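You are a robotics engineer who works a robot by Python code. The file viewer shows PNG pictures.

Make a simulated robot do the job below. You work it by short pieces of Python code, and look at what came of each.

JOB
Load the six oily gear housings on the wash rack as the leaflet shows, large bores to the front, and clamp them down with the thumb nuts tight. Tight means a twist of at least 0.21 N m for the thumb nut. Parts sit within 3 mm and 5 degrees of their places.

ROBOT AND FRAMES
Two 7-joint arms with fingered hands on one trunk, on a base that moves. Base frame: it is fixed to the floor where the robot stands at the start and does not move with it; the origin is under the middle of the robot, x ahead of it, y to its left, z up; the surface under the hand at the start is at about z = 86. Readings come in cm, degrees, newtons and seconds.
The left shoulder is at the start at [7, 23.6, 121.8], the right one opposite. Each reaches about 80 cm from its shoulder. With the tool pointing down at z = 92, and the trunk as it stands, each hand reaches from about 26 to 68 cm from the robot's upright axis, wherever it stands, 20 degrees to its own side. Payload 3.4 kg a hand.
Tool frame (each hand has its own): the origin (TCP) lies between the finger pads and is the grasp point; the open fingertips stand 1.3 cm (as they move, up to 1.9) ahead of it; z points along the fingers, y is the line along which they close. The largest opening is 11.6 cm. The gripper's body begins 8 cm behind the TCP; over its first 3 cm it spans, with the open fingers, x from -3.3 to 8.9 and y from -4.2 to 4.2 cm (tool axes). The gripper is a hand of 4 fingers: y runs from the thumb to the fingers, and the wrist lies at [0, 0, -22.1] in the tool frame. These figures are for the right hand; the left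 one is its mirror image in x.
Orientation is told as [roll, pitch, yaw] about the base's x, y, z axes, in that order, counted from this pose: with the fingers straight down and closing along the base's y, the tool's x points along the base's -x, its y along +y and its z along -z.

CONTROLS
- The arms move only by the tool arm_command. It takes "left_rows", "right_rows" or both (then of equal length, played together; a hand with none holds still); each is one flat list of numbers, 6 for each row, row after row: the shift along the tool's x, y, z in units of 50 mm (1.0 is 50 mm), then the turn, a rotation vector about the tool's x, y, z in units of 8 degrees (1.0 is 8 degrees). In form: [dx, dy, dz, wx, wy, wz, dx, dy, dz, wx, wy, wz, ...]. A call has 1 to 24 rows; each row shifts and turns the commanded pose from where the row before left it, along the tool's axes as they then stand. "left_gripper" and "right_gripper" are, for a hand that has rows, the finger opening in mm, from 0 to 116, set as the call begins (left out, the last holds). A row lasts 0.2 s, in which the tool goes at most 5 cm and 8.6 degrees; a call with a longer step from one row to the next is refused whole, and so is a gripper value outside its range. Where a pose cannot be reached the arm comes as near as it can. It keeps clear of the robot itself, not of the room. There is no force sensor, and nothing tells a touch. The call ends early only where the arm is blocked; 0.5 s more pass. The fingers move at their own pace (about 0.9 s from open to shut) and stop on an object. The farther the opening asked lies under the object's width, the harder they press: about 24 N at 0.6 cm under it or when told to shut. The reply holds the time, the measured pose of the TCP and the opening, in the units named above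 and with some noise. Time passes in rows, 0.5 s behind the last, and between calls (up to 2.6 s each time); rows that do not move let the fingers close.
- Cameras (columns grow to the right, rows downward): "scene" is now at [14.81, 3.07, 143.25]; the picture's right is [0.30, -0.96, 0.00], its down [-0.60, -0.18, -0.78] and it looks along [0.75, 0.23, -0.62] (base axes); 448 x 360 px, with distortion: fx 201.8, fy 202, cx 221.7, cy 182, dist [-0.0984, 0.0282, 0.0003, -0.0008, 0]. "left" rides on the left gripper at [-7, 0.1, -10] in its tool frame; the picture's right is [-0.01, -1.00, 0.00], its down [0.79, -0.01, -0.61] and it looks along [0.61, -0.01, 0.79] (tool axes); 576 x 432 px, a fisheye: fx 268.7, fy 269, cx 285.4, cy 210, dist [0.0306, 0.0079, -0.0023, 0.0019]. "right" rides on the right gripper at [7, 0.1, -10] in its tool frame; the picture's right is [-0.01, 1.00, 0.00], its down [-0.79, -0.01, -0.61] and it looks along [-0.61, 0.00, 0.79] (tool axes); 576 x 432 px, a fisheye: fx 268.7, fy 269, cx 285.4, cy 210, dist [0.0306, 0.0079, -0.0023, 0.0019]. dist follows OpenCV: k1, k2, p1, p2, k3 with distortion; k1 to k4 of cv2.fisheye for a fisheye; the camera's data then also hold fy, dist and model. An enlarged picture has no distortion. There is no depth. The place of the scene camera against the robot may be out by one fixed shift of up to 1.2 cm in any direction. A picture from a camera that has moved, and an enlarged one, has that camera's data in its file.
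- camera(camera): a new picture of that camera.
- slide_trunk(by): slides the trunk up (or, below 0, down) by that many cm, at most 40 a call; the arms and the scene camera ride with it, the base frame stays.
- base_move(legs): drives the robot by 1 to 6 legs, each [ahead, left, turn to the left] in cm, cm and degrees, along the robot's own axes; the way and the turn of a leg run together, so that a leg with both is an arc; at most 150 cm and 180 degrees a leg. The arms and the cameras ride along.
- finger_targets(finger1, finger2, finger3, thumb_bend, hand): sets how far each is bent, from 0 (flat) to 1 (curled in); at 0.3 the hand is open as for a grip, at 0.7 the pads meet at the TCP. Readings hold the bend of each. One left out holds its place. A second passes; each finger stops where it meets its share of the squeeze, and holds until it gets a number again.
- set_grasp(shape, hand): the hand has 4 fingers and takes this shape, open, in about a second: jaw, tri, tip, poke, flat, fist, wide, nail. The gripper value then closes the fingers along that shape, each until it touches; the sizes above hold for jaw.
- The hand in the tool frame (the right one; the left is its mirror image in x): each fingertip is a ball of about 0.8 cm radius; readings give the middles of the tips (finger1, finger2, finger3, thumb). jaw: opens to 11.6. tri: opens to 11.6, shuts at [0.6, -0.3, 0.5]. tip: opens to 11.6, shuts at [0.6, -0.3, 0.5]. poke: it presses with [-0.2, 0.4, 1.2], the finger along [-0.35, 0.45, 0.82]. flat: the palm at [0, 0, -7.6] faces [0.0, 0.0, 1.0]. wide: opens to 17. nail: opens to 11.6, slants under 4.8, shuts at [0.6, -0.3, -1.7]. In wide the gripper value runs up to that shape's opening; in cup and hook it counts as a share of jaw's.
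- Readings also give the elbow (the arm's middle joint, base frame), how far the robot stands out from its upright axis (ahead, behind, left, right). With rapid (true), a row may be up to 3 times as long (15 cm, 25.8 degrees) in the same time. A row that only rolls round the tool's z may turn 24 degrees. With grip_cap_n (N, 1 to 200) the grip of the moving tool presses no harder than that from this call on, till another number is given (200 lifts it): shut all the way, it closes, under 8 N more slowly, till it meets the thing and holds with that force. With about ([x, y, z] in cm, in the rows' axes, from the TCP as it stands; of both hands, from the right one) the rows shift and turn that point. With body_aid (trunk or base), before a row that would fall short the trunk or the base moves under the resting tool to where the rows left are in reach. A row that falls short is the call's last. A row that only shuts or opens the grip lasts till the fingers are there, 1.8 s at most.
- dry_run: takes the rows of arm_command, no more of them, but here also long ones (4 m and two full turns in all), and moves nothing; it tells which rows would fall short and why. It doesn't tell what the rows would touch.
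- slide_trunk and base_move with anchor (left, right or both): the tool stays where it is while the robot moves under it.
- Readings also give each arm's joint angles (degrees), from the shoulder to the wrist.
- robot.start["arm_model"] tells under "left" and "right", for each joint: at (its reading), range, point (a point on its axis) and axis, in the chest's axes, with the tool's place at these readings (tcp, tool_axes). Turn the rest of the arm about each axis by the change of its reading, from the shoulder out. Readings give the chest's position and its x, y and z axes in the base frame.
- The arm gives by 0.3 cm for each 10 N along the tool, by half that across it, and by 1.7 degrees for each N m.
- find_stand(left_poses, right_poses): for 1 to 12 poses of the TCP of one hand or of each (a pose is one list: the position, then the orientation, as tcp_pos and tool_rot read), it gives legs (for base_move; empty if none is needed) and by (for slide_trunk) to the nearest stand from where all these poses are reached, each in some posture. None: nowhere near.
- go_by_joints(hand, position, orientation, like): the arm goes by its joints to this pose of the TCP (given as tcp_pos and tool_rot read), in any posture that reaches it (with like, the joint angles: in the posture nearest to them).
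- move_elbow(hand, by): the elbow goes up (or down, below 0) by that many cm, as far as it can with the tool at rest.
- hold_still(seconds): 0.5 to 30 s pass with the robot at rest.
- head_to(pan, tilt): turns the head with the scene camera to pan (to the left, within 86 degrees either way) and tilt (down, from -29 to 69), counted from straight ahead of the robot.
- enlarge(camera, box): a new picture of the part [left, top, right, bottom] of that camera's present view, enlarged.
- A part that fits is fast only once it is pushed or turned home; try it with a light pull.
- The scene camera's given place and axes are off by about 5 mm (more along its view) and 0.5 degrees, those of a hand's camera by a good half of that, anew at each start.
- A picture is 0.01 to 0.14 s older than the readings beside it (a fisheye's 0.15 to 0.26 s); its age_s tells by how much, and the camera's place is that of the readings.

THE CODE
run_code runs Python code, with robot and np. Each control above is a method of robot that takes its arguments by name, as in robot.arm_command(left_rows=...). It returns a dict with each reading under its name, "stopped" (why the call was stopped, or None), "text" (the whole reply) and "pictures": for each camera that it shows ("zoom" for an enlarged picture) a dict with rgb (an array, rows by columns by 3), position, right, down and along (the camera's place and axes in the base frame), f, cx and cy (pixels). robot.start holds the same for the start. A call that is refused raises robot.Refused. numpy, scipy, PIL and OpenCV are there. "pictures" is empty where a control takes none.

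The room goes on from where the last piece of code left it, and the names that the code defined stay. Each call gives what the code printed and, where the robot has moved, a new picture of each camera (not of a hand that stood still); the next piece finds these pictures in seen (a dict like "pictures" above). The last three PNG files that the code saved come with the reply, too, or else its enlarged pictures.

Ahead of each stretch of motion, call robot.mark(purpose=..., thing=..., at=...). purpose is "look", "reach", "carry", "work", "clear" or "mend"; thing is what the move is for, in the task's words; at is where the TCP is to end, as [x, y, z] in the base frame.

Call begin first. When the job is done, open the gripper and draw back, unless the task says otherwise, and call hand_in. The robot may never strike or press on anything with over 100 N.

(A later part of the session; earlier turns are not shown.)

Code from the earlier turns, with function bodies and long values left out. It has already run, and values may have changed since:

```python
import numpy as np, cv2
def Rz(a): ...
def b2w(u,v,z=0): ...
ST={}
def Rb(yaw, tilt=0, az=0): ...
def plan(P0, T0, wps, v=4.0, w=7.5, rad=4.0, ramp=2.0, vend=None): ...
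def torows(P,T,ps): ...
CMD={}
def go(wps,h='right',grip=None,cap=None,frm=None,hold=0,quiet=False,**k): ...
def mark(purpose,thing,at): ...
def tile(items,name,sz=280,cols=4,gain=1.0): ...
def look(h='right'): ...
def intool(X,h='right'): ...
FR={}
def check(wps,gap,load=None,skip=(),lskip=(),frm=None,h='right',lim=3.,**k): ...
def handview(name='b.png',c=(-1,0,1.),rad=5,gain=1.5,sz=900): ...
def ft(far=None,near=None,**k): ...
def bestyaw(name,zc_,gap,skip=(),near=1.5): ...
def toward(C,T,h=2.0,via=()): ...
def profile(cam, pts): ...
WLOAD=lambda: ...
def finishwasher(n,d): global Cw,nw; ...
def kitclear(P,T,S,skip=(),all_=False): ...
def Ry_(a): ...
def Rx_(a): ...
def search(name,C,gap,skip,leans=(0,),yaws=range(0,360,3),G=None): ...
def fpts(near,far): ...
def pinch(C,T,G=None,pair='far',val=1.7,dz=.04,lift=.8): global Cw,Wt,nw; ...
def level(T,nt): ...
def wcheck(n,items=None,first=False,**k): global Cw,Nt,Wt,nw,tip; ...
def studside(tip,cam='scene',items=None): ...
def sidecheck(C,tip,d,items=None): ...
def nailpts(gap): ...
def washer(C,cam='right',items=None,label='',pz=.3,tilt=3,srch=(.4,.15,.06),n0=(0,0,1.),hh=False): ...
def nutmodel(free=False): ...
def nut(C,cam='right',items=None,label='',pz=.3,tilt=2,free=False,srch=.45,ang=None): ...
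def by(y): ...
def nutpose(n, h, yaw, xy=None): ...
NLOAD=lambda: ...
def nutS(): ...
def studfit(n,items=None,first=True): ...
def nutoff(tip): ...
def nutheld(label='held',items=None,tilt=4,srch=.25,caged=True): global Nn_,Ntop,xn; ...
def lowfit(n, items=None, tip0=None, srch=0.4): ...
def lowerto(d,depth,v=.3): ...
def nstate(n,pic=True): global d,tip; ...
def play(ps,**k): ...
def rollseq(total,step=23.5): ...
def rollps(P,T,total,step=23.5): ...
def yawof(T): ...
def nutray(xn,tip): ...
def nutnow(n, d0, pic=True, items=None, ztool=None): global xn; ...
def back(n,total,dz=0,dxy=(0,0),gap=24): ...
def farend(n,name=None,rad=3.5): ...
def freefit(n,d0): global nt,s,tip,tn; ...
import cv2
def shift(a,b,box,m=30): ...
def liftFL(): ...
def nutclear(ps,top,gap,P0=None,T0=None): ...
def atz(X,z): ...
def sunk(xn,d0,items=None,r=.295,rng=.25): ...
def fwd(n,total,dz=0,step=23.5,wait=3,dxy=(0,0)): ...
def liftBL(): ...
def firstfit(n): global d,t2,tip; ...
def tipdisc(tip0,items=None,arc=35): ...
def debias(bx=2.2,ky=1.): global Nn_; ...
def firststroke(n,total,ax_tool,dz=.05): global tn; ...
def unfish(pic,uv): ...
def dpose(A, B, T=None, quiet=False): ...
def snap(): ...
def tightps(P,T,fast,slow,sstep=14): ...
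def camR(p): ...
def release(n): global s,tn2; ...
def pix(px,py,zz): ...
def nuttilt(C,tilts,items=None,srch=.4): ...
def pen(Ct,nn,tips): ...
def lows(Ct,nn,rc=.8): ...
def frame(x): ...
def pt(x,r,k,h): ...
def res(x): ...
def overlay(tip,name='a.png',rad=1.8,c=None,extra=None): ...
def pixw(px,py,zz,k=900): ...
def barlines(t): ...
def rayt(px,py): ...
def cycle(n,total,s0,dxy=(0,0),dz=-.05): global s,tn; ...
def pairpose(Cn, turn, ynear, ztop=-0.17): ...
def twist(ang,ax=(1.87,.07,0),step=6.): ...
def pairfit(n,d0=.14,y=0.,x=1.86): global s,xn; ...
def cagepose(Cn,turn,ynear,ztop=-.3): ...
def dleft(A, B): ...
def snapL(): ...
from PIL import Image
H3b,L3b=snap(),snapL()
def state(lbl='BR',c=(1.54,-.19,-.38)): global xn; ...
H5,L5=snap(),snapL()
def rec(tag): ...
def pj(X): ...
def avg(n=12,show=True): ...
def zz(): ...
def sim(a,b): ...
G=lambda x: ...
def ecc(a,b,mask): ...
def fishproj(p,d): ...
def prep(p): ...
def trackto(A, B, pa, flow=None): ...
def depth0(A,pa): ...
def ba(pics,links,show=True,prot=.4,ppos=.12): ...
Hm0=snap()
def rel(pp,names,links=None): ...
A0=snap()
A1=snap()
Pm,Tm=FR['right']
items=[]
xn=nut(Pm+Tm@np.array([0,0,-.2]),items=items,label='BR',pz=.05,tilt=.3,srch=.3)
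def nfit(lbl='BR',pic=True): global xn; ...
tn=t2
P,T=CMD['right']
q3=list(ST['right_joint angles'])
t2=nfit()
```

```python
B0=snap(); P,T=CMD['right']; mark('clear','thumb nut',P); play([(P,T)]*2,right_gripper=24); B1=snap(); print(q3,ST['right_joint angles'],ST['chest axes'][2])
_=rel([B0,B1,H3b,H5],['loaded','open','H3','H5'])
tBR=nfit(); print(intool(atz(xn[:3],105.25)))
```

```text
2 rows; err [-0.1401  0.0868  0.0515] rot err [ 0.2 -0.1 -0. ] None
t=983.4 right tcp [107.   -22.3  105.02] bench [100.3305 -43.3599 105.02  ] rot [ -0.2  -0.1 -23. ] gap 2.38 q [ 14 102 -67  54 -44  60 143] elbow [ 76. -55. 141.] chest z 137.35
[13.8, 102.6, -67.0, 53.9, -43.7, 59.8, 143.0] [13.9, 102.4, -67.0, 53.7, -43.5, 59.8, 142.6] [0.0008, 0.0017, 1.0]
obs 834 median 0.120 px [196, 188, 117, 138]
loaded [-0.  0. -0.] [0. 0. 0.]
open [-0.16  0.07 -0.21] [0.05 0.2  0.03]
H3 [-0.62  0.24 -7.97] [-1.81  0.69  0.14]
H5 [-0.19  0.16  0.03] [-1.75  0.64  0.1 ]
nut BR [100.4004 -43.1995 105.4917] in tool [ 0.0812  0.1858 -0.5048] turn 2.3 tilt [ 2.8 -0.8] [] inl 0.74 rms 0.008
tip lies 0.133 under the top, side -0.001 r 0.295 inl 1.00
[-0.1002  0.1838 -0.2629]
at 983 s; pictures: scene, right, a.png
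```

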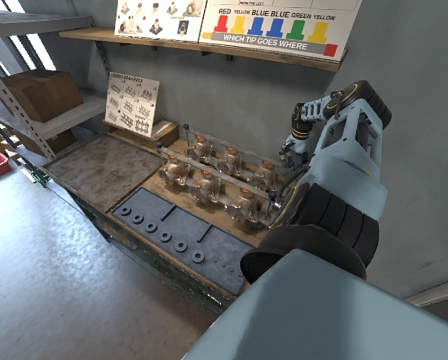

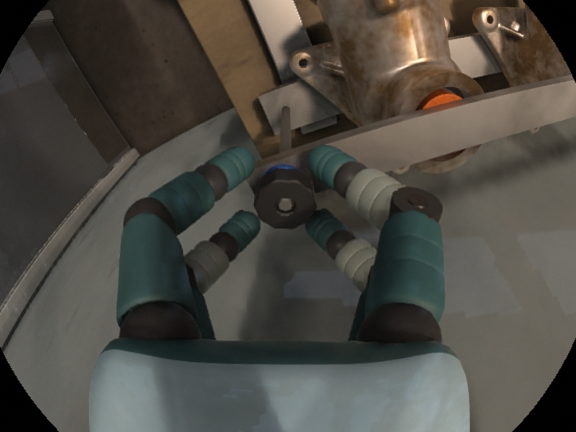

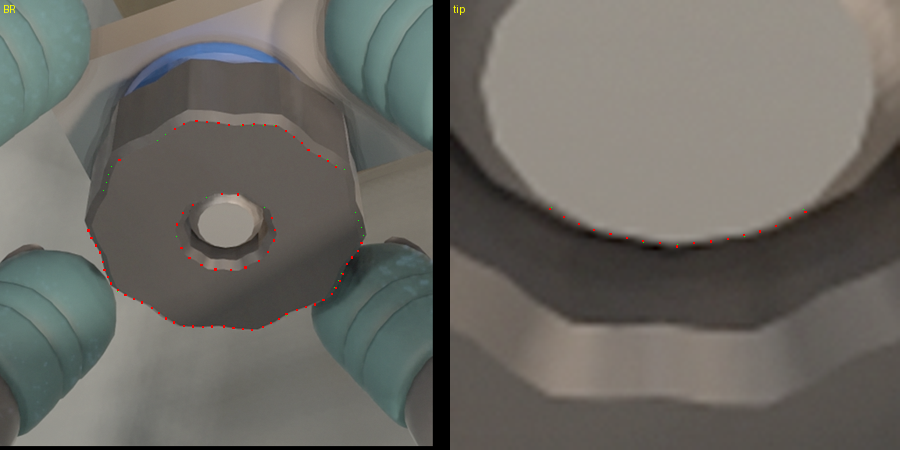

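```python
P,T=CMD['right']; y0=yawof(T); Ph=b2w(81.0,-42.4,107.6); Th=Rb(84)
wps=[(P+[0,0,3.0],Rb(y0+17),2.),(b2w(91,-42.8,108.3),Rb(y0+60)),(Ph,Th,2.5)]
ps=plan(P,T,wps,rad=1.5,w=8.4,ramp=1); c1=nutclear(ps,b2w(100.5,-43.25,105.3),2.4); c2=nutclear(ps,b2w(81,-42.4,105.3),2.4); print(c1,c2,len(ps)); check(wps,gap=2.4)
t=robot.dry_run(right_rows=torows(P,T,ps))['text'].split('\n')[0]; print(t)
if 'every row' in t and min(c1,c2)>.2:
    mark('reach','thumb nut',b2w(81.0,-42.4,105)); play(ps); look(); items=[]
    xn=nut(b2w(81.04,-42.38,105.25),items=items,label='FR',pz=.1,tilt=.3,srch=.7); s=sunk(xn,.135,items); tile(items,'a.png',sz=450,gain=1.6); print(intool(atz(xn[:3],105.25)))
```

```text
0.23102303178122152 1.0432805723369354 14
clearance: {'hand-studFR': (1.3, [84.0, -43.0, 108.0]), 'hand-studBR': (1.3, [100.0, -43.0, 106.0]), 'hand-B': (-0.4, [100.0, -43.0, 105.0]), 'hand-F': (1.9, [82.0, -42.0, 108.0])}
every row is in reach
14 rows; err [-0.1665  0.041  -0.09  ] rot err [ 0.1  0.  -0. ] None
t=986.7 right tcp [ 87.7  -25.24 107.51] bench [ 80.8335 -42.359  107.51  ] rot [-0.1  0.  84. ] gap 2.38 q [ 25 130 -74 116 -65  41  75] elbow [ 71. -61. 152.] chest z 137.27
nut FR [ 81.18   -42.1496 105.261 ] in tool [-0.1302 -0.1023  2.3702] turn 29.1 tilt [ 0.  -0.8] [] inl 0.96 rms 0.008
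tip lies 0.119 under the top, side -0.001 r 0.295 inl 1.00
[-0.1367 -0.1026  2.3811]
at 987 s; pictures: scene, right, a.png
```

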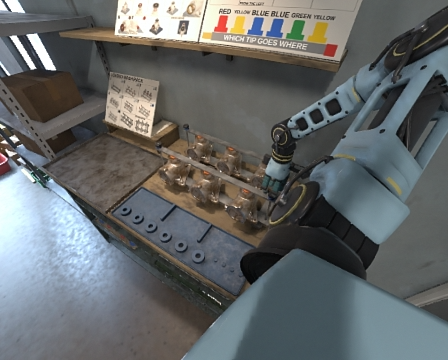

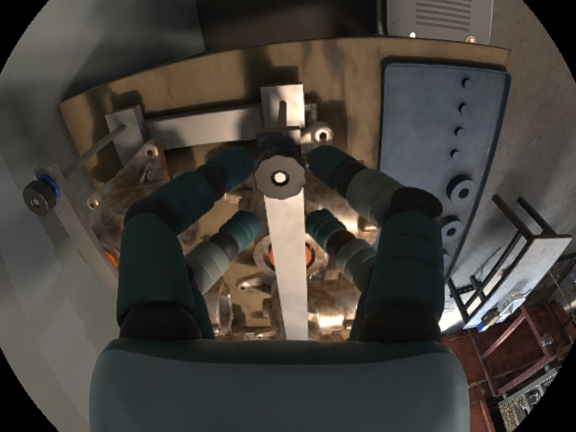

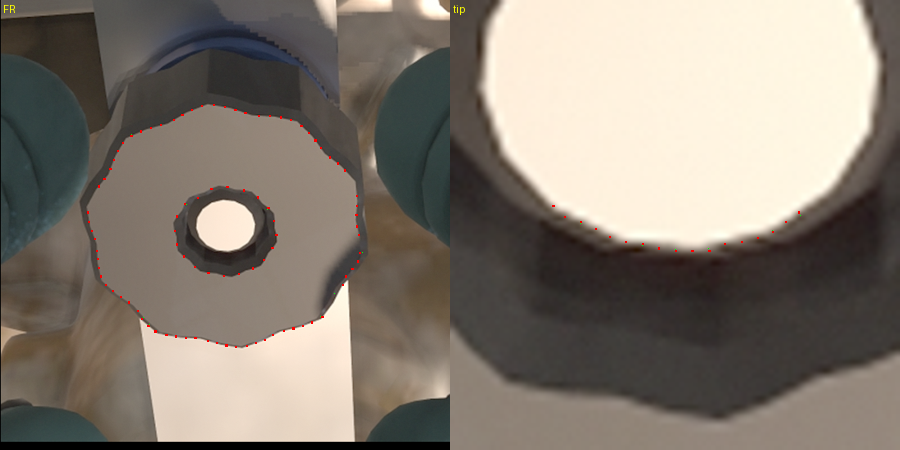

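```python
P,T=CMD['right']; Pg=P+T@np.array([-.12,-.1,0]); Pg[2]=104.97; Tg=Rb(yawof(T)+24)
mark('reach','thumb nut',Pg); go([(np.r_[Pg[:2],P[2]-1.0],Rb(yawof(T)+10),1.2),(Pg,Tg,1.)],frm=CMD['right'],w=8.3,rad=.3,ramp=1)
C0=snap(); tn=nfit('FR'); e=intool(atz(xn[:3],FR['right'][0][2]+.28)); print(e)
if np.abs(e[:2]).max()<.2:
    mark('work','thumb nut',Pg); ft(finger1=.71,finger2=.71,finger3=.71,thumb_bend=.71); C1=snap(); q1=list(ST['right_joint angles'])
    P,T=CMD['right']; play([(P,T@Rz(8))]); C2=snap(); print(q1,ST['right_joint angles'],ST['right_fingertips'])
    t2=nfit('FR'); print('nut turned',(tn-t2+18)%36-18); C3=snap()
    _=rel([C0,C1,C2,C3],['open','closed','8 deg','later'])
```

```text
4 rows; err [-0.0091  0.0375 -0.01  ]
t=988.8 right tcp [ 87.95 -25.08 104.96] bench [ 81.1106 -42.2526 104.96  ] rot [ -0.2  -0.1 108. ] gap 2.38 q [ 28 126 -77 114 -70  40  54] elbow [ 72. -61. 149.] chest z 137.09
nut FR [ 81.128  -42.1615 105.2373] in tool [ 0.0496  0.0673 -0.2782] turn 28.7 tilt [-0.2 -0. ] [] inl 0.94 rms 0.008
tip lies 0.131 under the top, side -0.001 r 0.295 inl 1.00
[ 0.0511  0.0674 -0.2803]
t=989.9 gap 0.0 bend [0.68, 0.7, 0.71, 0.7] tips [[1.96, 1.15, 0.45], [-1.94, 0.86, 0.38], [-1.85, -0.64, 0.38], [1.87, -0.4, 0.4]] None
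1 rows; err [-0.0748 -0.1199 -0.15  ] rot err [ 0.   0.1 -0.1] None
t=990.7 right tcp [ 87.91 -25.25 104.82] bench [ 81.0372 -42.411  104.82  ] rot [  0.    0.1 100.1] gap 0.38 q [ 26 126 -76 114 -69  40  62] elbow [ 72. -61. 150.] chest z 137.2
[27.6, 125.4, -77.1, 114.1, -70.2, 40.6, 54.1] [26.1, 125.5, -76.3, 114.1, -69.3, 40.1, 61.8] [[1.94, 0.9, 0.46], [-1.95, 0.61, 0.41], [-1.94, -0.76, 0.45], [1.88, -0.92, 0.42]]
nut FR [ 80.8454 -42.1047 105.1946] in tool [-0.0457  0.1609 -0.323 ] turn 28.1 tilt [-0.1 -0. ] [] inl 0.94 rms 0.008
tip lies 0.109 under the top, side 0.000 r 0.295 inl 1.00
nut turned 0.594529409072905
obs 932 median 0.112 px [176, 173, 208, 209]
open [0. 0. 0.] [0. 0. 0.]
closed [-0.03  0.03  0.02] [ 0.1  -0.09  0.05]
8 deg [-0.18  0.19  7.47] [0.07 0.01 0.07]
later [-0.18  0.19  7.47] [0.07 0.01 0.07]
at 991 s; pictures: scene, right, a.png
```

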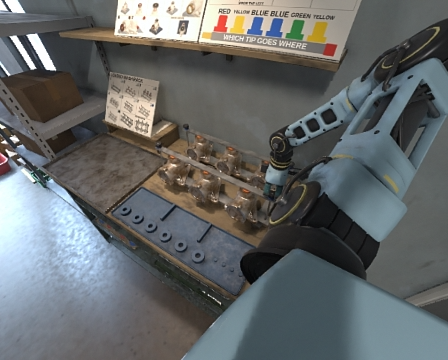

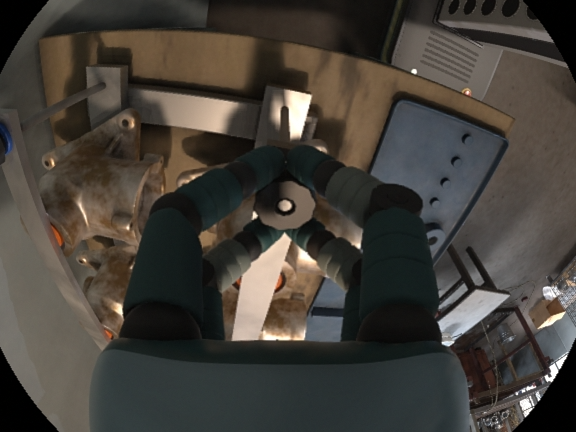

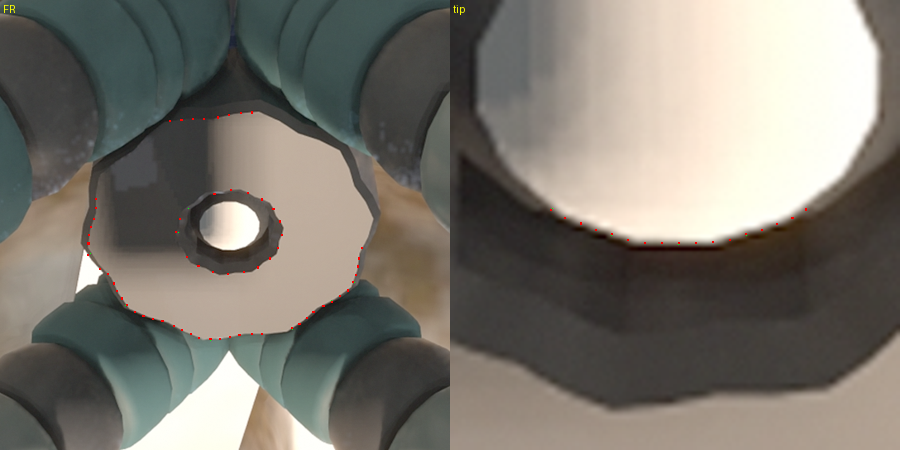

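```python
qa=list(ST['right_joint angles']); ra=list(ST['right_tool_rot']); La=snapL()
P,T=CMD['right']; mark('clear','thumb nut',P); play([(P,T)]*2,right_gripper=24); C4=snap(); Lb=snapL(); print(qa,ST['right_joint angles'],ra,ST['right_tool_rot'])
_=rel([C3,C4,C0,C1],['loaded','released','open before','closed before']); dpose(C3,C4); dleft(La,Lb)
t2=nfit('FR')
```

```text
2 rows; err [-0.0297  0.2486  0.05  ] rot err [ 0.1 -0.  -0. ] None
t=991.8 right tcp [ 87.88 -24.88 105.02] bench [ 81.0823 -42.0426 105.02  ] rot [ -0.1   0.  100. ] gap 2.51 q [ 26 126 -76 114 -69  40  62] elbow [ 72. -61. 150.] chest z 137.2
[26.1, 125.5, -76.3, 114.1, -69.3, 40.1, 61.8] [26.2, 125.6, -76.2, 114.1, -69.2, 40.0, 61.9] [0.0, 0.1, 111.7] [-0.1, 0.0, 111.6]
obs 956 median 0.124 px [158, 159, 220, 223]
loaded [-0. -0. -0.] [0. 0. 0.]
released [ 0.09 -0.06  0.66] [-0.25  0.03 -0.04]
open before [ 0.18 -0.22 -7.5 ] [-0.05  0.02 -0.08]
closed before [ 0.16 -0.19 -7.47] [ 0.04 -0.08 -0.04]
turn (deg, tool) [0.104, -0.098, 0.668] shift (cm, tool) [-0.224, 0.021, -0.025] n 296 med 0.10 px
trunk turn (base axes) [0.116, 0.049, 0.038] shift [-0.02, -0.21, 0.08] 223
nut FR [ 80.9675 -42.1283 105.2542] in tool [ 0.2202  0.1456 -0.3297] turn 28.5 tilt [-0.8  0. ] [] inl 0.91 rms 0.008
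tip lies 0.132 under the top, side 0.001 r 0.295 inl 1.00
at 992 s; pictures: scene, right, a.png
```

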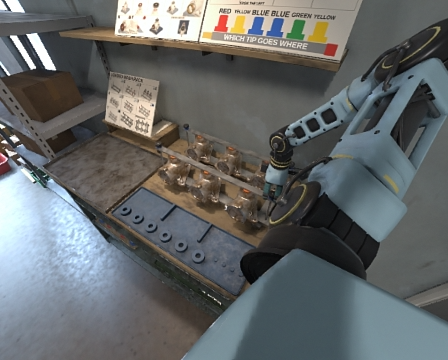

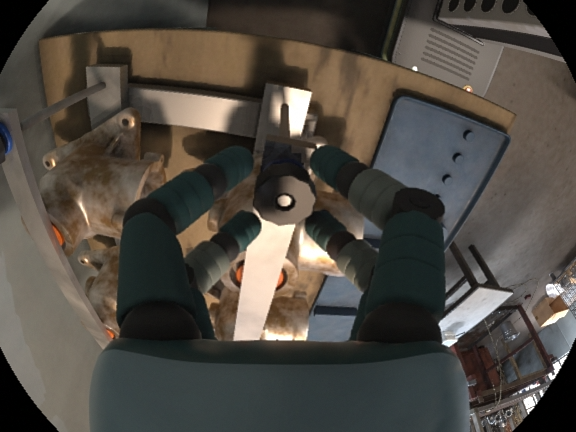

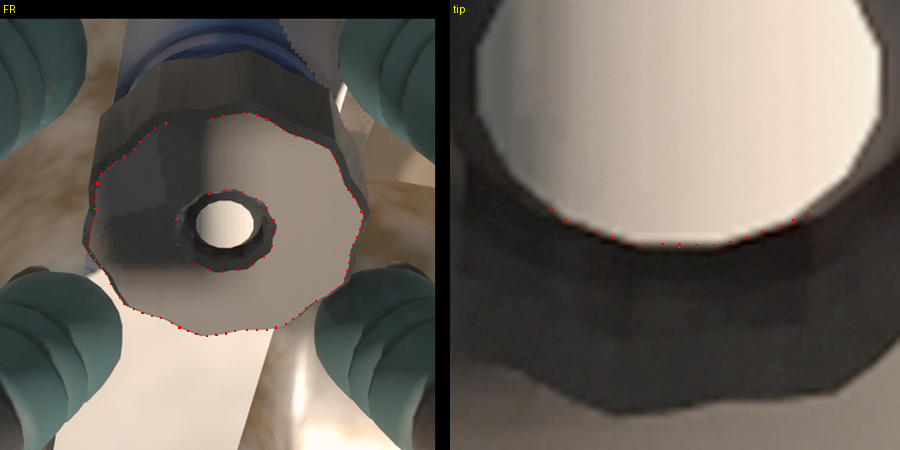

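```python
P,T=CMD['right']; mark('work','thumb nut',P)
ft(finger1=.71,finger2=.71,finger3=.71,thumb_bend=.71); D1=snap()
play([(P+[0,0,.4],T)]); D2=snap(); print(ST['right_fingertips']); D3=snap()
_=rel([D1,D2,D3,C4,C0],['closed','pull','later','open','open 8 before'],{0:[1,2,3,4],1:[0,2,3,4],4:[0,1,3]})
```

```text
t=993.2 gap 0.08 bend [0.69, 0.71, 0.71, 0.72] tips [[1.88, 0.96, 0.5], [-1.91, 0.72, 0.44], [-1.92, -0.74, 0.36], [1.85, -0.61, 0.4]] None
1 rows; err [-0.0097 -0.0516 -0.33  ] rot err [-0.1  0.1  0.2] None
t=994.1 right tcp [ 87.96 -25.17 105.04] bench [ 81.1023 -42.3427 105.04  ] rot [ 0.1  0.1 99.8] gap 0.13 q [ 26 126 -76 114 -69  40  62] elbow [ 72. -61. 150.] chest z 137.12
[[1.88, 0.96, 0.5], [-1.92, 0.72, 0.48], [-1.92, -0.74, 0.36], [1.89, -0.78, 0.52]]
obs 2029 median 0.103 px [281, 289, 494, 422, 198]
closed [0. 0. 0.] [0. 0. 0.]
pull [-0.09  0.04  0.08] [-0.03  0.08 -0.14]
later [-0.09  0.05  0.07] [-0.03  0.08 -0.14]
open [ 0.06 -0.06 -0.03] [-0.25  0.01 -0.05]
open 8 before [ 0.16 -0.2  -8.18] [-0.06 -0.   -0.09]
at 994 s; pictures: scene, right
```

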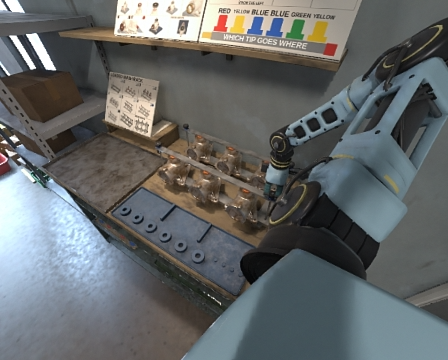

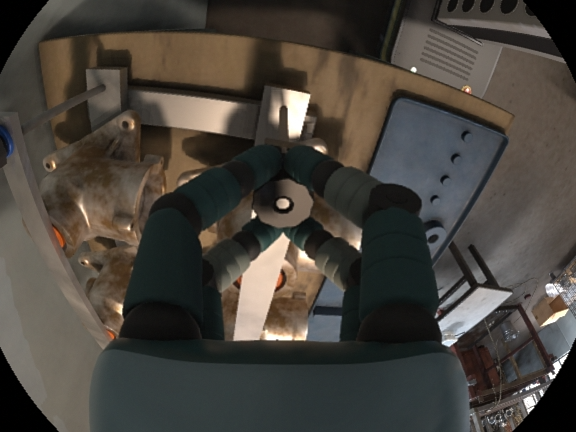

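```python
P,T=CMD['right']; y0=yawof(T); Ph=b2w(100.5,-43.25,107.6); Th=Rb(112)
wps=[(P+[0,0,2.8],Rb(y0+2),2.),(b2w(91,-42.8,108.3),Rb(y0+6)),(Ph,Th,2.5)]
ps=[(P,T)]+plan(P,T,wps,rad=1.2,w=8.4,ramp=1); c1=nutclear(ps,b2w(100.5,-43.25,105.3),2.4); c2=nutclear(ps,b2w(81.1,-42.25,105.3),2.4); print(c1,c2,len(ps))
t=robot.dry_run(right_rows=torows(P,T,ps))['text'].split('\n')[0]; print(t)
if 'every row' in t and min(c1,c2)>.2:
    mark('reach','thumb nut',b2w(100.5,-43.25,105)); play(ps,right_gripper=24); look(); items=[]
    xn=nut(b2w(100.5,-43.25,105.25),items=items,label='BR',pz=.1,tilt=.3,srch=.7); s=sunk(xn,.115,items); tile(items,'a.png',sz=450,gain=1.6); print(intool(atz(xn[:3],105.25)))
```

```text
1.02001319426823 0.40264881616746695 10
every row is in reach
10 rows; err [ 0.1058  0.0378 -0.02  ] rot err [-0.3 -0.3  0.2] None
t=996.7 right tcp [107.24 -22.1  107.58] bench [100.6058 -43.2122 107.58  ] rot [  0.3  -0.3 111.8] gap 2.51 q [ 34 104 -76  55 -54  66  11] elbow [ 76. -57. 141.] chest z 137.13
nut BR [100.5286 -43.2402 105.3034] in tool [0.0596 0.0613 2.2486] turn 2.1 tilt [-1.2 -0.2] [] inl 0.92 rms 0.009
tip lies 0.133 under the top, side -0.001 r 0.295 inl 1.00
[0.0282 0.0605 2.3021]
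at 997 s; pictures: scene, right, a.png
```

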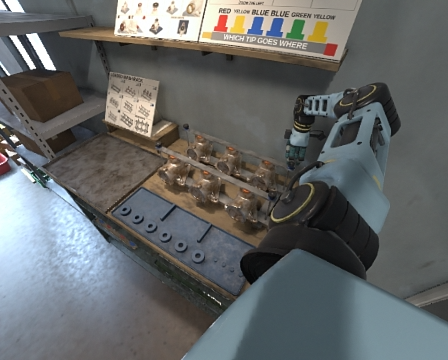

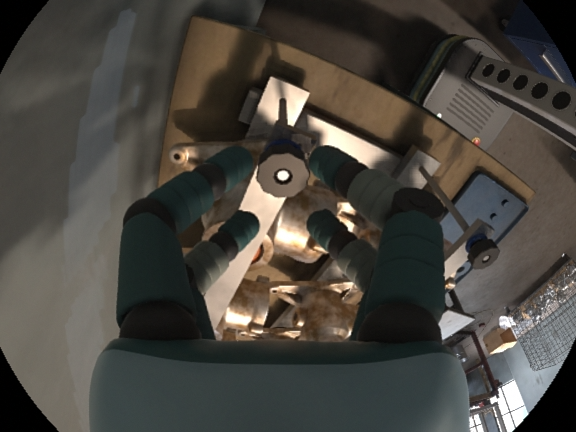

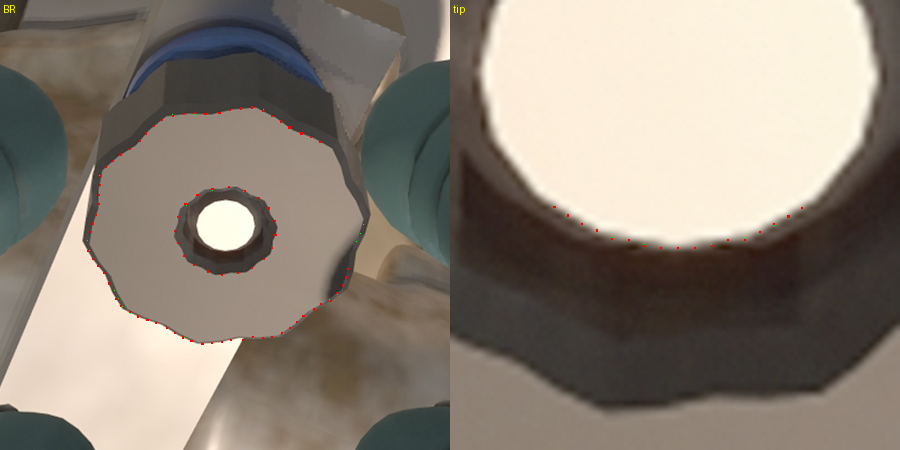

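```python
P,T=CMD['right']; Pg=P+T@np.array([.03,.06,0]); Pg[2]=104.92
mark('reach','thumb nut',Pg); go([(np.r_[Pg[:2],P[2]-1.0],T,1.2),(Pg,T,1.)],frm=CMD['right'],w=8.3,rad=.3,ramp=1)
C0=snap(); tn=nfit('BR'); e=intool(atz(xn[:3],FR['right'][0][2]+.3)); print(e)
if np.abs(e[:2]).max()<.2:
    mark('work','thumb nut',Pg); ft(finger1=.71,finger2=.71,finger3=.71,thumb_bend=.71); C1=snap(); q1=list(ST['right_joint angles'])
    P,T=CMD['right']; play([(P,T@Rz(8))]); C2=snap(); print(q1,ST['right_joint angles'],ST['right_fingertips'])
    t2=nfit('BR'); print('nut turned',(tn-t2+18)%36-18); C3=snap()
    _=rel([C0,C1,C2,C3],['open','closed','8 deg','later'])
```

```text
4 rows; err [-0.0706 -0.0735  0.09  ]
t=998.1 right tcp [107.04 -22.29 105.01] bench [100.3717 -43.3581 105.01  ] rot [  0.2  -0.2 111.8] gap 2.51 q [ 34 101 -78  53 -52  63  10] elbow [ 76. -56. 140.] chest z 137.13
nut BR [100.472  -43.0699 105.1475] in tool [-0.0621  0.021  -0.2745] turn 2.4 tilt [-0.1 -0.3] [] inl 0.96 rms 0.006
tip lies 0.120 under the top, side -0.002 r 0.295 inl 1.00
[-0.0431  0.0216 -0.2999]
t=999.2 gap 0.0 bend [0.71, 0.71, 0.7, 0.69] tips [[1.88, 0.73, 0.4], [-1.88, 0.72, 0.38], [-1.9, -0.79, 0.4], [1.94, -0.78, 0.42]] None
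1 rows; err [0.2504 0.1288 0.1   ] rot err [ 0.   0.  -0.2] None
t=1000.9 right tcp [107.33 -22.04 105.02] bench [100.7061 -43.1715 105.02  ] rot [  0.    0.  104.2] gap 0.0 q [ 33 101 -78  53 -52  63  18] elbow [ 76. -56. 140.] chest z 137.08
[33.5, 101.1, -78.1, 53.3, -52.6, 62.8, 10.4] [32.7, 101.1, -77.5, 53.2, -52.4, 62.8, 18.1] [[1.88, 0.73, 0.4], [-1.88, 0.72, 0.38], [-1.9, -0.79, 0.4], [1.94, -0.78, 0.42]]
nut BR [100.4166 -43.232  105.1678] in tool [-0.036   0.0475 -0.221 ] turn 2.8 tilt [-0.1  0.1] [] inl 0.98 rms 0.008
tip lies 0.108 under the top, side -0.003 r 0.295 inl 1.00
nut turned -0.44143911596790275
obs 666 median 0.147 px [113, 104, 139, 123]
open [-0.  0.  0.] [0. 0. 0.]
closed [ 0.13 -0.01  0.07] [-0.02 -0.11 -0.08]
8 deg [0.12 0.12 7.83] [-0.05  0.03 -0.03]
later [0.09 0.16 7.76] [-0.06  0.09 -0.02]
at 1005 s; pictures: scene, right, a.png
```

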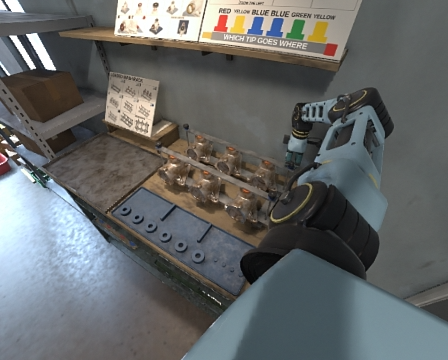

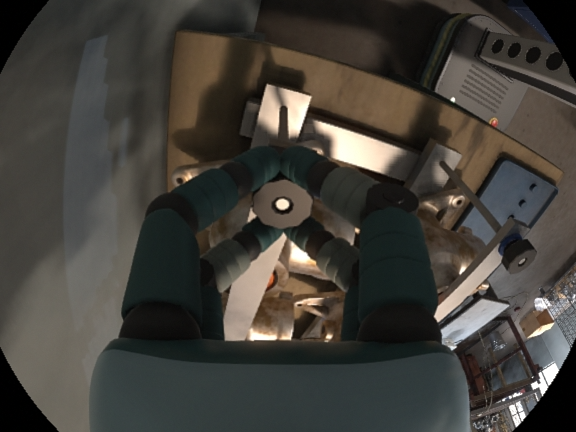

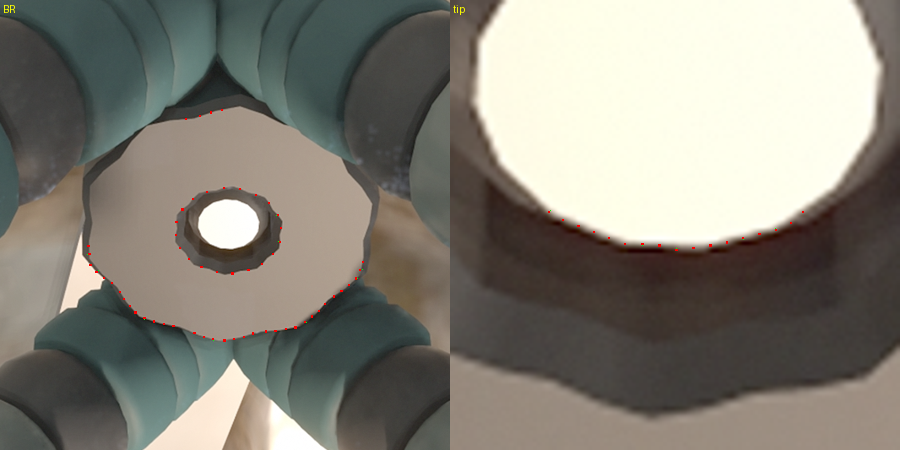

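```python
box2=[225,140,345,260]
Zs=[];ts=[]
for i in range(10):
    r=robot.enlarge(camera='right',box=box2); Zs.append(r['pictures']['zoom']['rgb'].astype(np.float32).mean(2)); ts.append(r.get('time'))
print(ts, r['text'][:300])
Zs=[z*Zs[0].mean()/z.mean() for z in Zs]; B_=[cv2.GaussianBlur(z,(0,0),1) for z in Zs]
sd=np.std(B_,0); dd=np.sqrt(np.mean(np.diff(B_,axis=0)**2,0))
Image.fromarray(np.hstack([np.clip(Zs[0]*1.2,0,255),np.clip(sd*30,0,255),np.clip(dd*30,0,255)]).astype(np.uint8)).save('a.png')
m=np.zeros(Zs[0].shape,np.uint8); cv2.circle(m,(275,305),50,255,-1)
for z in B_[1:]:
    W=np.eye(2,3,dtype=np.float32); cc,W=cv2.findTransformECC(B_[0],z,W,cv2.MOTION_EUCLIDEAN,(3,100,1e-7),m,1); print((W@[275,305,1]-[275,305]).round(2),round(float(np.degrees(W[1,0])),2),end=' | ')
```

```text
[None, None, None, None, None, None, None, None, None, None] 4.63 times; it has an f, cx and cy of its own
[-0.02 -0.06] -0.07 | [ 0.01 -0.01] -0.07 | [ 0.04 -0.05] -0.09 | [ 0.11 -0.05] -0.12 | [-0.01 -0.02] -0.19 | [ 0.08 -0.04] -0.13 | [-0.01  0.  ] -0.09 | [ 0.15 -0.05] -0.1 | [ 0.04 -0.06] -0.12 |
at 1014 s; pictures: a.png
```

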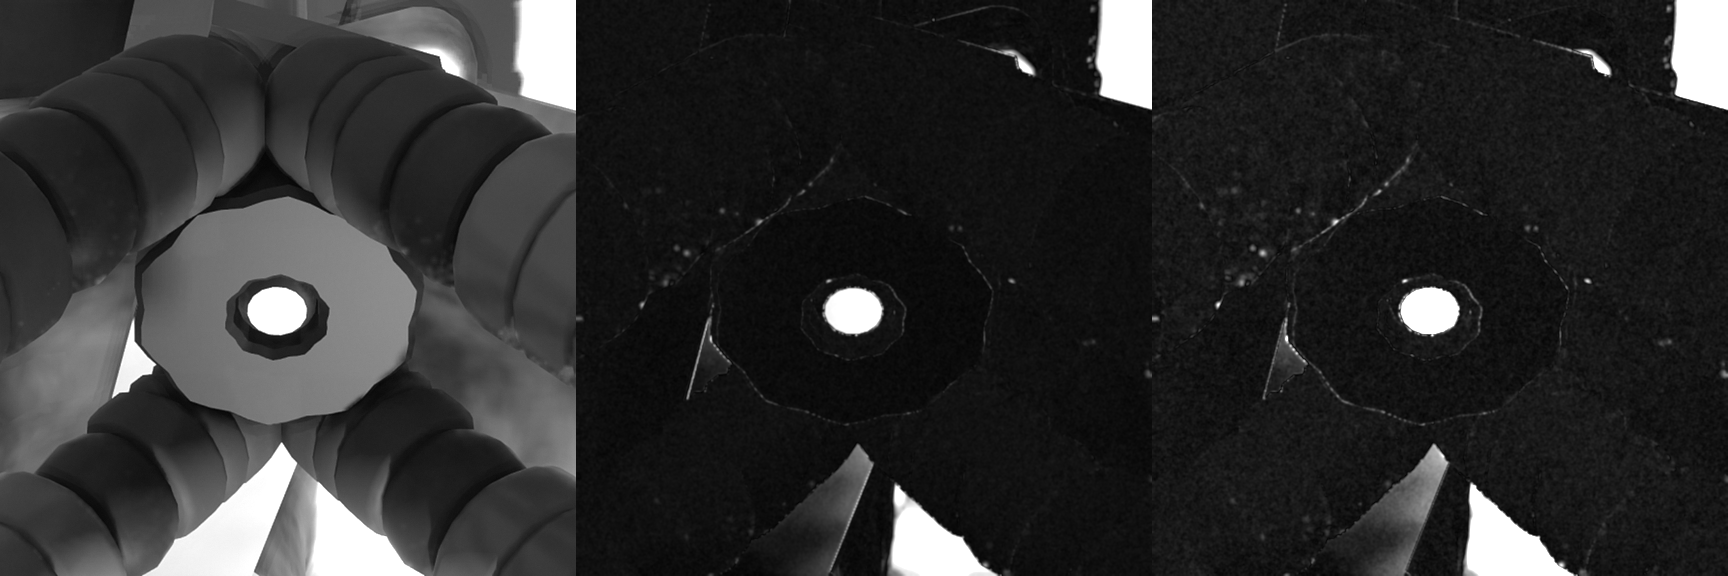

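```python
tn=t2; mark('work','thumb nut',CMD['right'][0])
ft(finger1=.722,finger2=.722,finger3=.722,thumb_bend=.722)
P,T=CMD['right']; seq=np.cumsum([25.5]*5+[16]); play([(P,T@Rz(a)) for a in seq],rapid=True); E0=snap(); print(ST['right_fingertips'],ST['chest axes'][2],ST['right_joint angles'])
t2=nfit(); print('nut turned (mod 36)',(tn-t2)%36); handview('b.png',c=(0,0,.5),rad=3.6,gain=1.6)
```

```text
t=1015.0 gap 0.0 bend [0.72, 0.71, 0.71, 0.69] tips [[1.87, 0.55, 0.34], [-1.96, 0.75, 0.31], [-1.93, -0.6, 0.26], [1.94, -0.78, 0.42]] None
6 rows; err [-0.2753 -0.2942  0.26  ] rot err [ 0.2 -0.1  0.3] None
t=1017.4 right tcp [106.9  -22.56 105.18] bench [100.1803 -43.5944 105.18  ] rot [ -0.2  -0.1 -39.8] gap 0.0 q [ 24 102 -73  54 -49  61 161] elbow [ 76. -56. 140.] chest z 137.36
[[1.87, 0.55, 0.34], [-1.97, 0.51, 0.25], [-1.89, -0.83, 0.43], [1.83, -0.83, 0.36]] [-0.0006, -0.0002, 1.0] [24.2, 101.6, -72.8, 53.8, -48.6, 61.3, 161.2]
nut BR [100.2665 -43.067  105.6424] in tool [ 0.2836  0.4166 -0.5566] turn 24.0 tilt [-0.  0.] [] inl 0.61 rms 0.008
tip lies 0.051 under the top, side 0.003 r 0.295 inl 1.00
nut turned (mod 36) 14.835898102378817
at 1021 s; pictures: scene, right, a.png, b.png
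```

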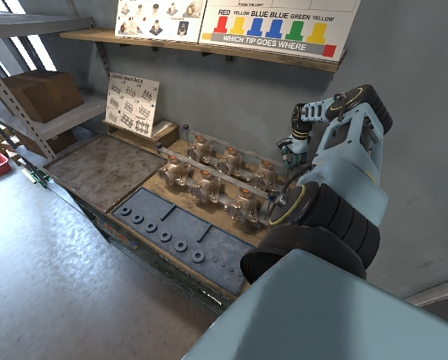

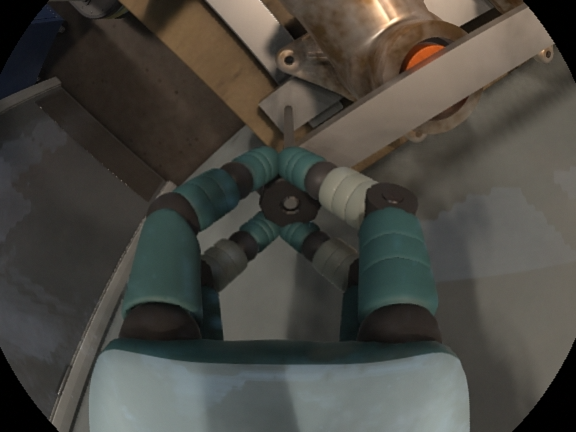

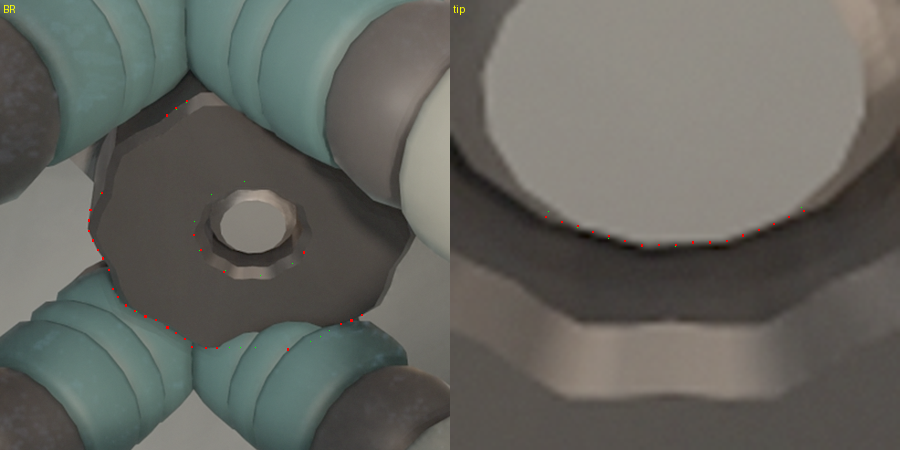

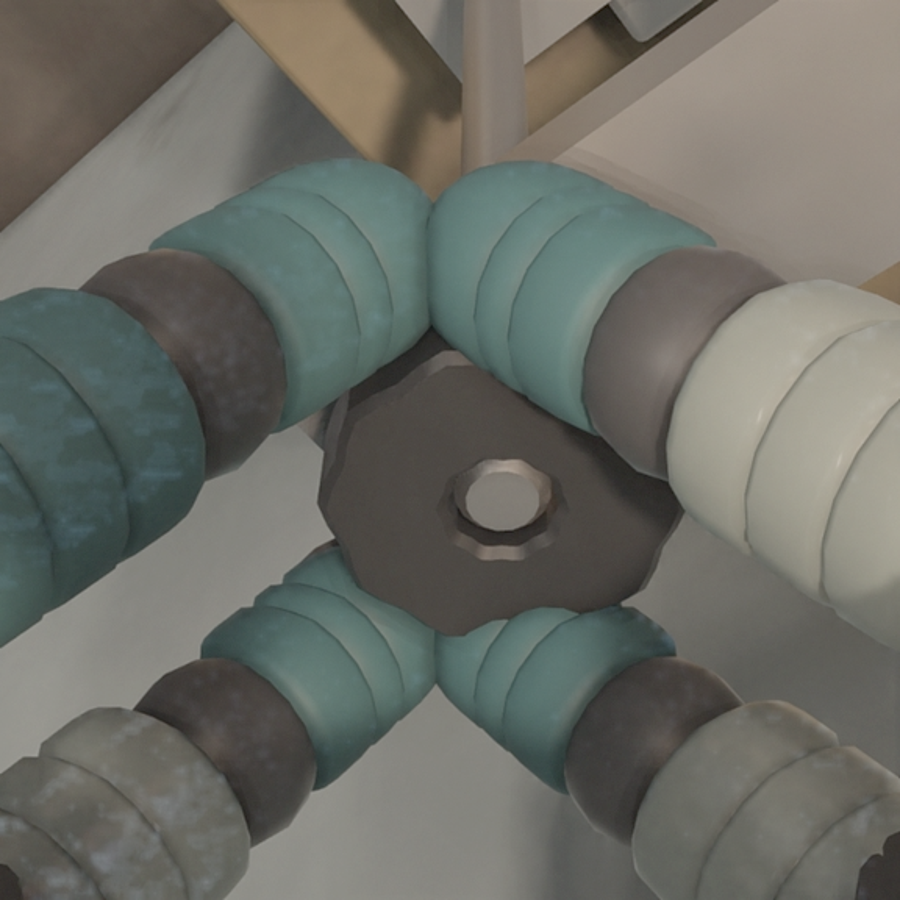

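```python
E0=snap(); P,T=CMD['right']; mark('clear','thumb nut',P); play([(P,T)]*2,right_gripper=24); E1=snap()
_=rel([E0,E1,B1],['loaded','open','earlier'])
t3=nfit(); print(intool(atz(xn[:3],105.25)),(tn-t3)%36); handview('b.png',c=(0,0,1.),rad=3.,gain=1.8)
```

```text
2 rows; err [-0.0068  0.0693  0.11  ] rot err [ 0.1 -0.1  0. ] None
t=1026.2 right tcp [107.09 -22.15 105.03] bench [100.4488 -43.231  105.03  ] rot [ -0.1  -0.1 -39.5] gap 2.38 q [ 24 101 -73  53 -49  61 161] elbow [ 76. -56. 140.] chest z 137.34
obs 466 median 0.138 px [149, 144, 56]
loaded [-0. -0.  0.] [0. 0. 0.]
open [-0.09  0.05 -0.25] [0.16 0.55 0.29]
earlier [ -0.18   0.01 -16.72] [-0.09 -0.32  0.22]
nut BR [100.6506 -43.4993 105.3637] in tool [-0.2425 -0.0257 -0.3562] turn 25.0 tilt [0.1 0. ] [] inl 0.90 rms 0.007
tip lies 0.124 under the top, side -0.003 r 0.295 inl 1.00
[-0.3303 -0.0291 -0.2424] 13.864154248725473
at 1026 s; pictures: scene, right, a.png, b.png
```

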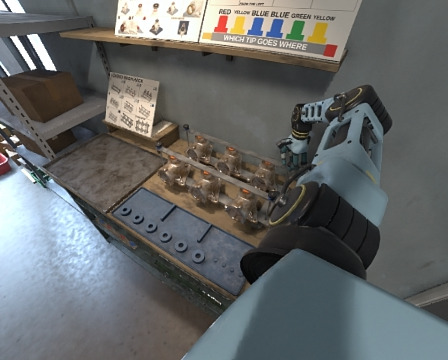

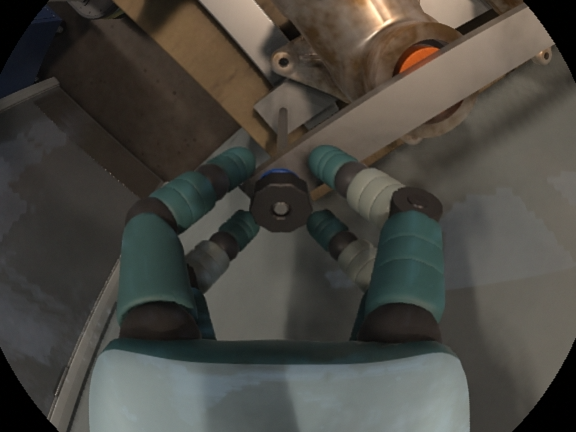

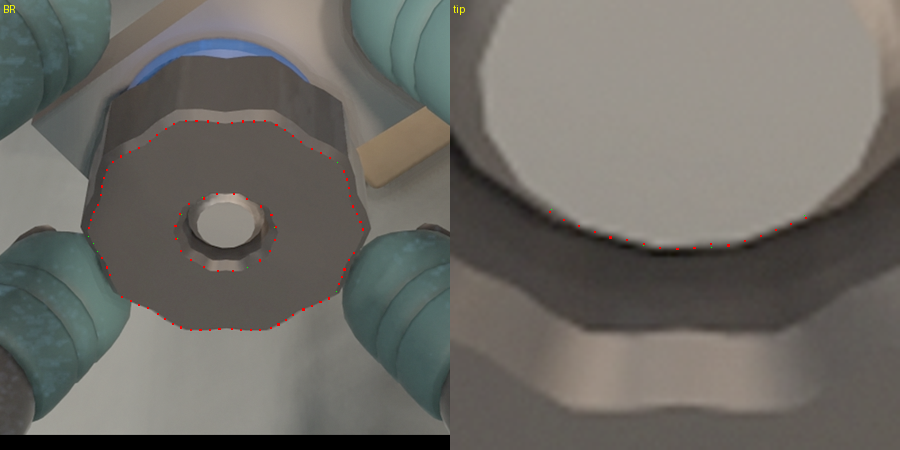

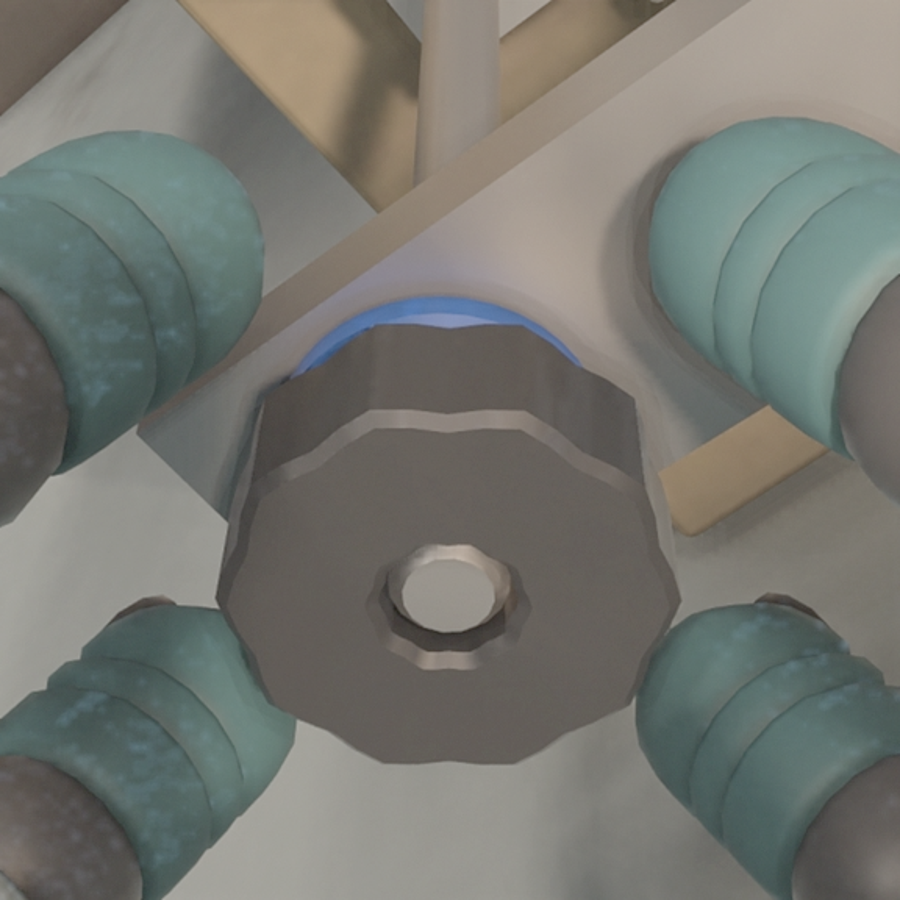

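```python
tn=t3; P,T=CMD['right']; mark('reach','thumb nut',P); play(rollps(P,T,-152)); look(); Pm,Tm=FR['right']
t4=nfit(); e=intool(atz(xn[:3],Pm[2]+.3)); print(e,t4)
P,T=CMD['right']
if np.abs(e[:2]).max()<.2:
    mark('work','thumb nut',P); ft(finger1=.722,finger2=.722,finger3=.722,thumb_bend=.722)
    d0=T@np.r_[e[:2],0]; d1=b2w(.16,-.13,0); seq=np.cumsum([25.]*6)
    play([(P+d0*(1-a/150)+d1*a/150,T@Rz(a)) for a in seq],rapid=True); E2=snap(); print(ST['right_fingertips'],ST['chest axes'][2],ST['right_joint angles'])
    t2=nfit(); print('nut turned (mod 36)',(t4-t2)%36); handview('b.png',c=(0,0,.5),rad=3.6,gain=1.6)
```

```text
8 rows; err [ 0.0563  0.1278 -0.1   ] rot err [-0.2  0.2  0. ] None
t=1028.4 right tcp [107.14 -22.08 104.82] bench [100.5119 -43.1725 104.82  ] rot [  0.2   0.2 112.5] gap 2.39 q [ 37 100 -81  53 -54  63  10] elbow [ 76. -57. 140.] chest z 137.34
nut BR [100.4627 -43.0288 105.3133] in tool [-0.069   0.0237 -0.3875] turn 25.4 tilt [-0.2 -0.2] [] inl 0.95 rms 0.007
tip lies 0.119 under the top, side -0.003 r 0.295 inl 1.00
[-0.1349  0.0215 -0.3004] 25.372701079857563
t=1029.6 gap 0.01 bend [0.72, 0.72, 0.7, 0.7] tips [[1.87, 0.64, 0.34], [-1.94, 0.5, 0.27], [-1.89, -0.86, 0.31], [1.88, -0.75, 0.53]] None
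6 rows; err [-0.3818 -0.0526  0.4   ] rot err [ 0.2 -0.5 -0.3] None
t=1031.8 right tcp [106.93 -22.44 105.32] bench [100.2338 -43.4829 105.32  ] rot [ -0.2  -0.5 -37.2] gap 0.01 q [ 27 101 -74  53 -50  62 159] elbow [ 76. -56. 140.] chest z 137.48
[[1.89, 0.46, 0.25], [-1.94, 0.5, 0.27], [-1.89, -0.86, 0.31], [1.89, -0.81, 0.43]] [-0.0014, -0.0001, 1.0] [27.0, 100.9, -74.3, 52.9, -50.5, 61.9, 159.0]
nut BR [100.4318 -43.0895 105.5232] in tool [ 0.1372  0.283  -0.2316] turn 24.2 tilt [ 1.4 -0.4] [] inl 0.73 rms 0.007
tip lies 0.123 under the top, side -0.005 r 0.295 inl 1.00
nut turned (mod 36) 1.201677172983974
at 1036 s; pictures: scene, right, a.png, b.png
```

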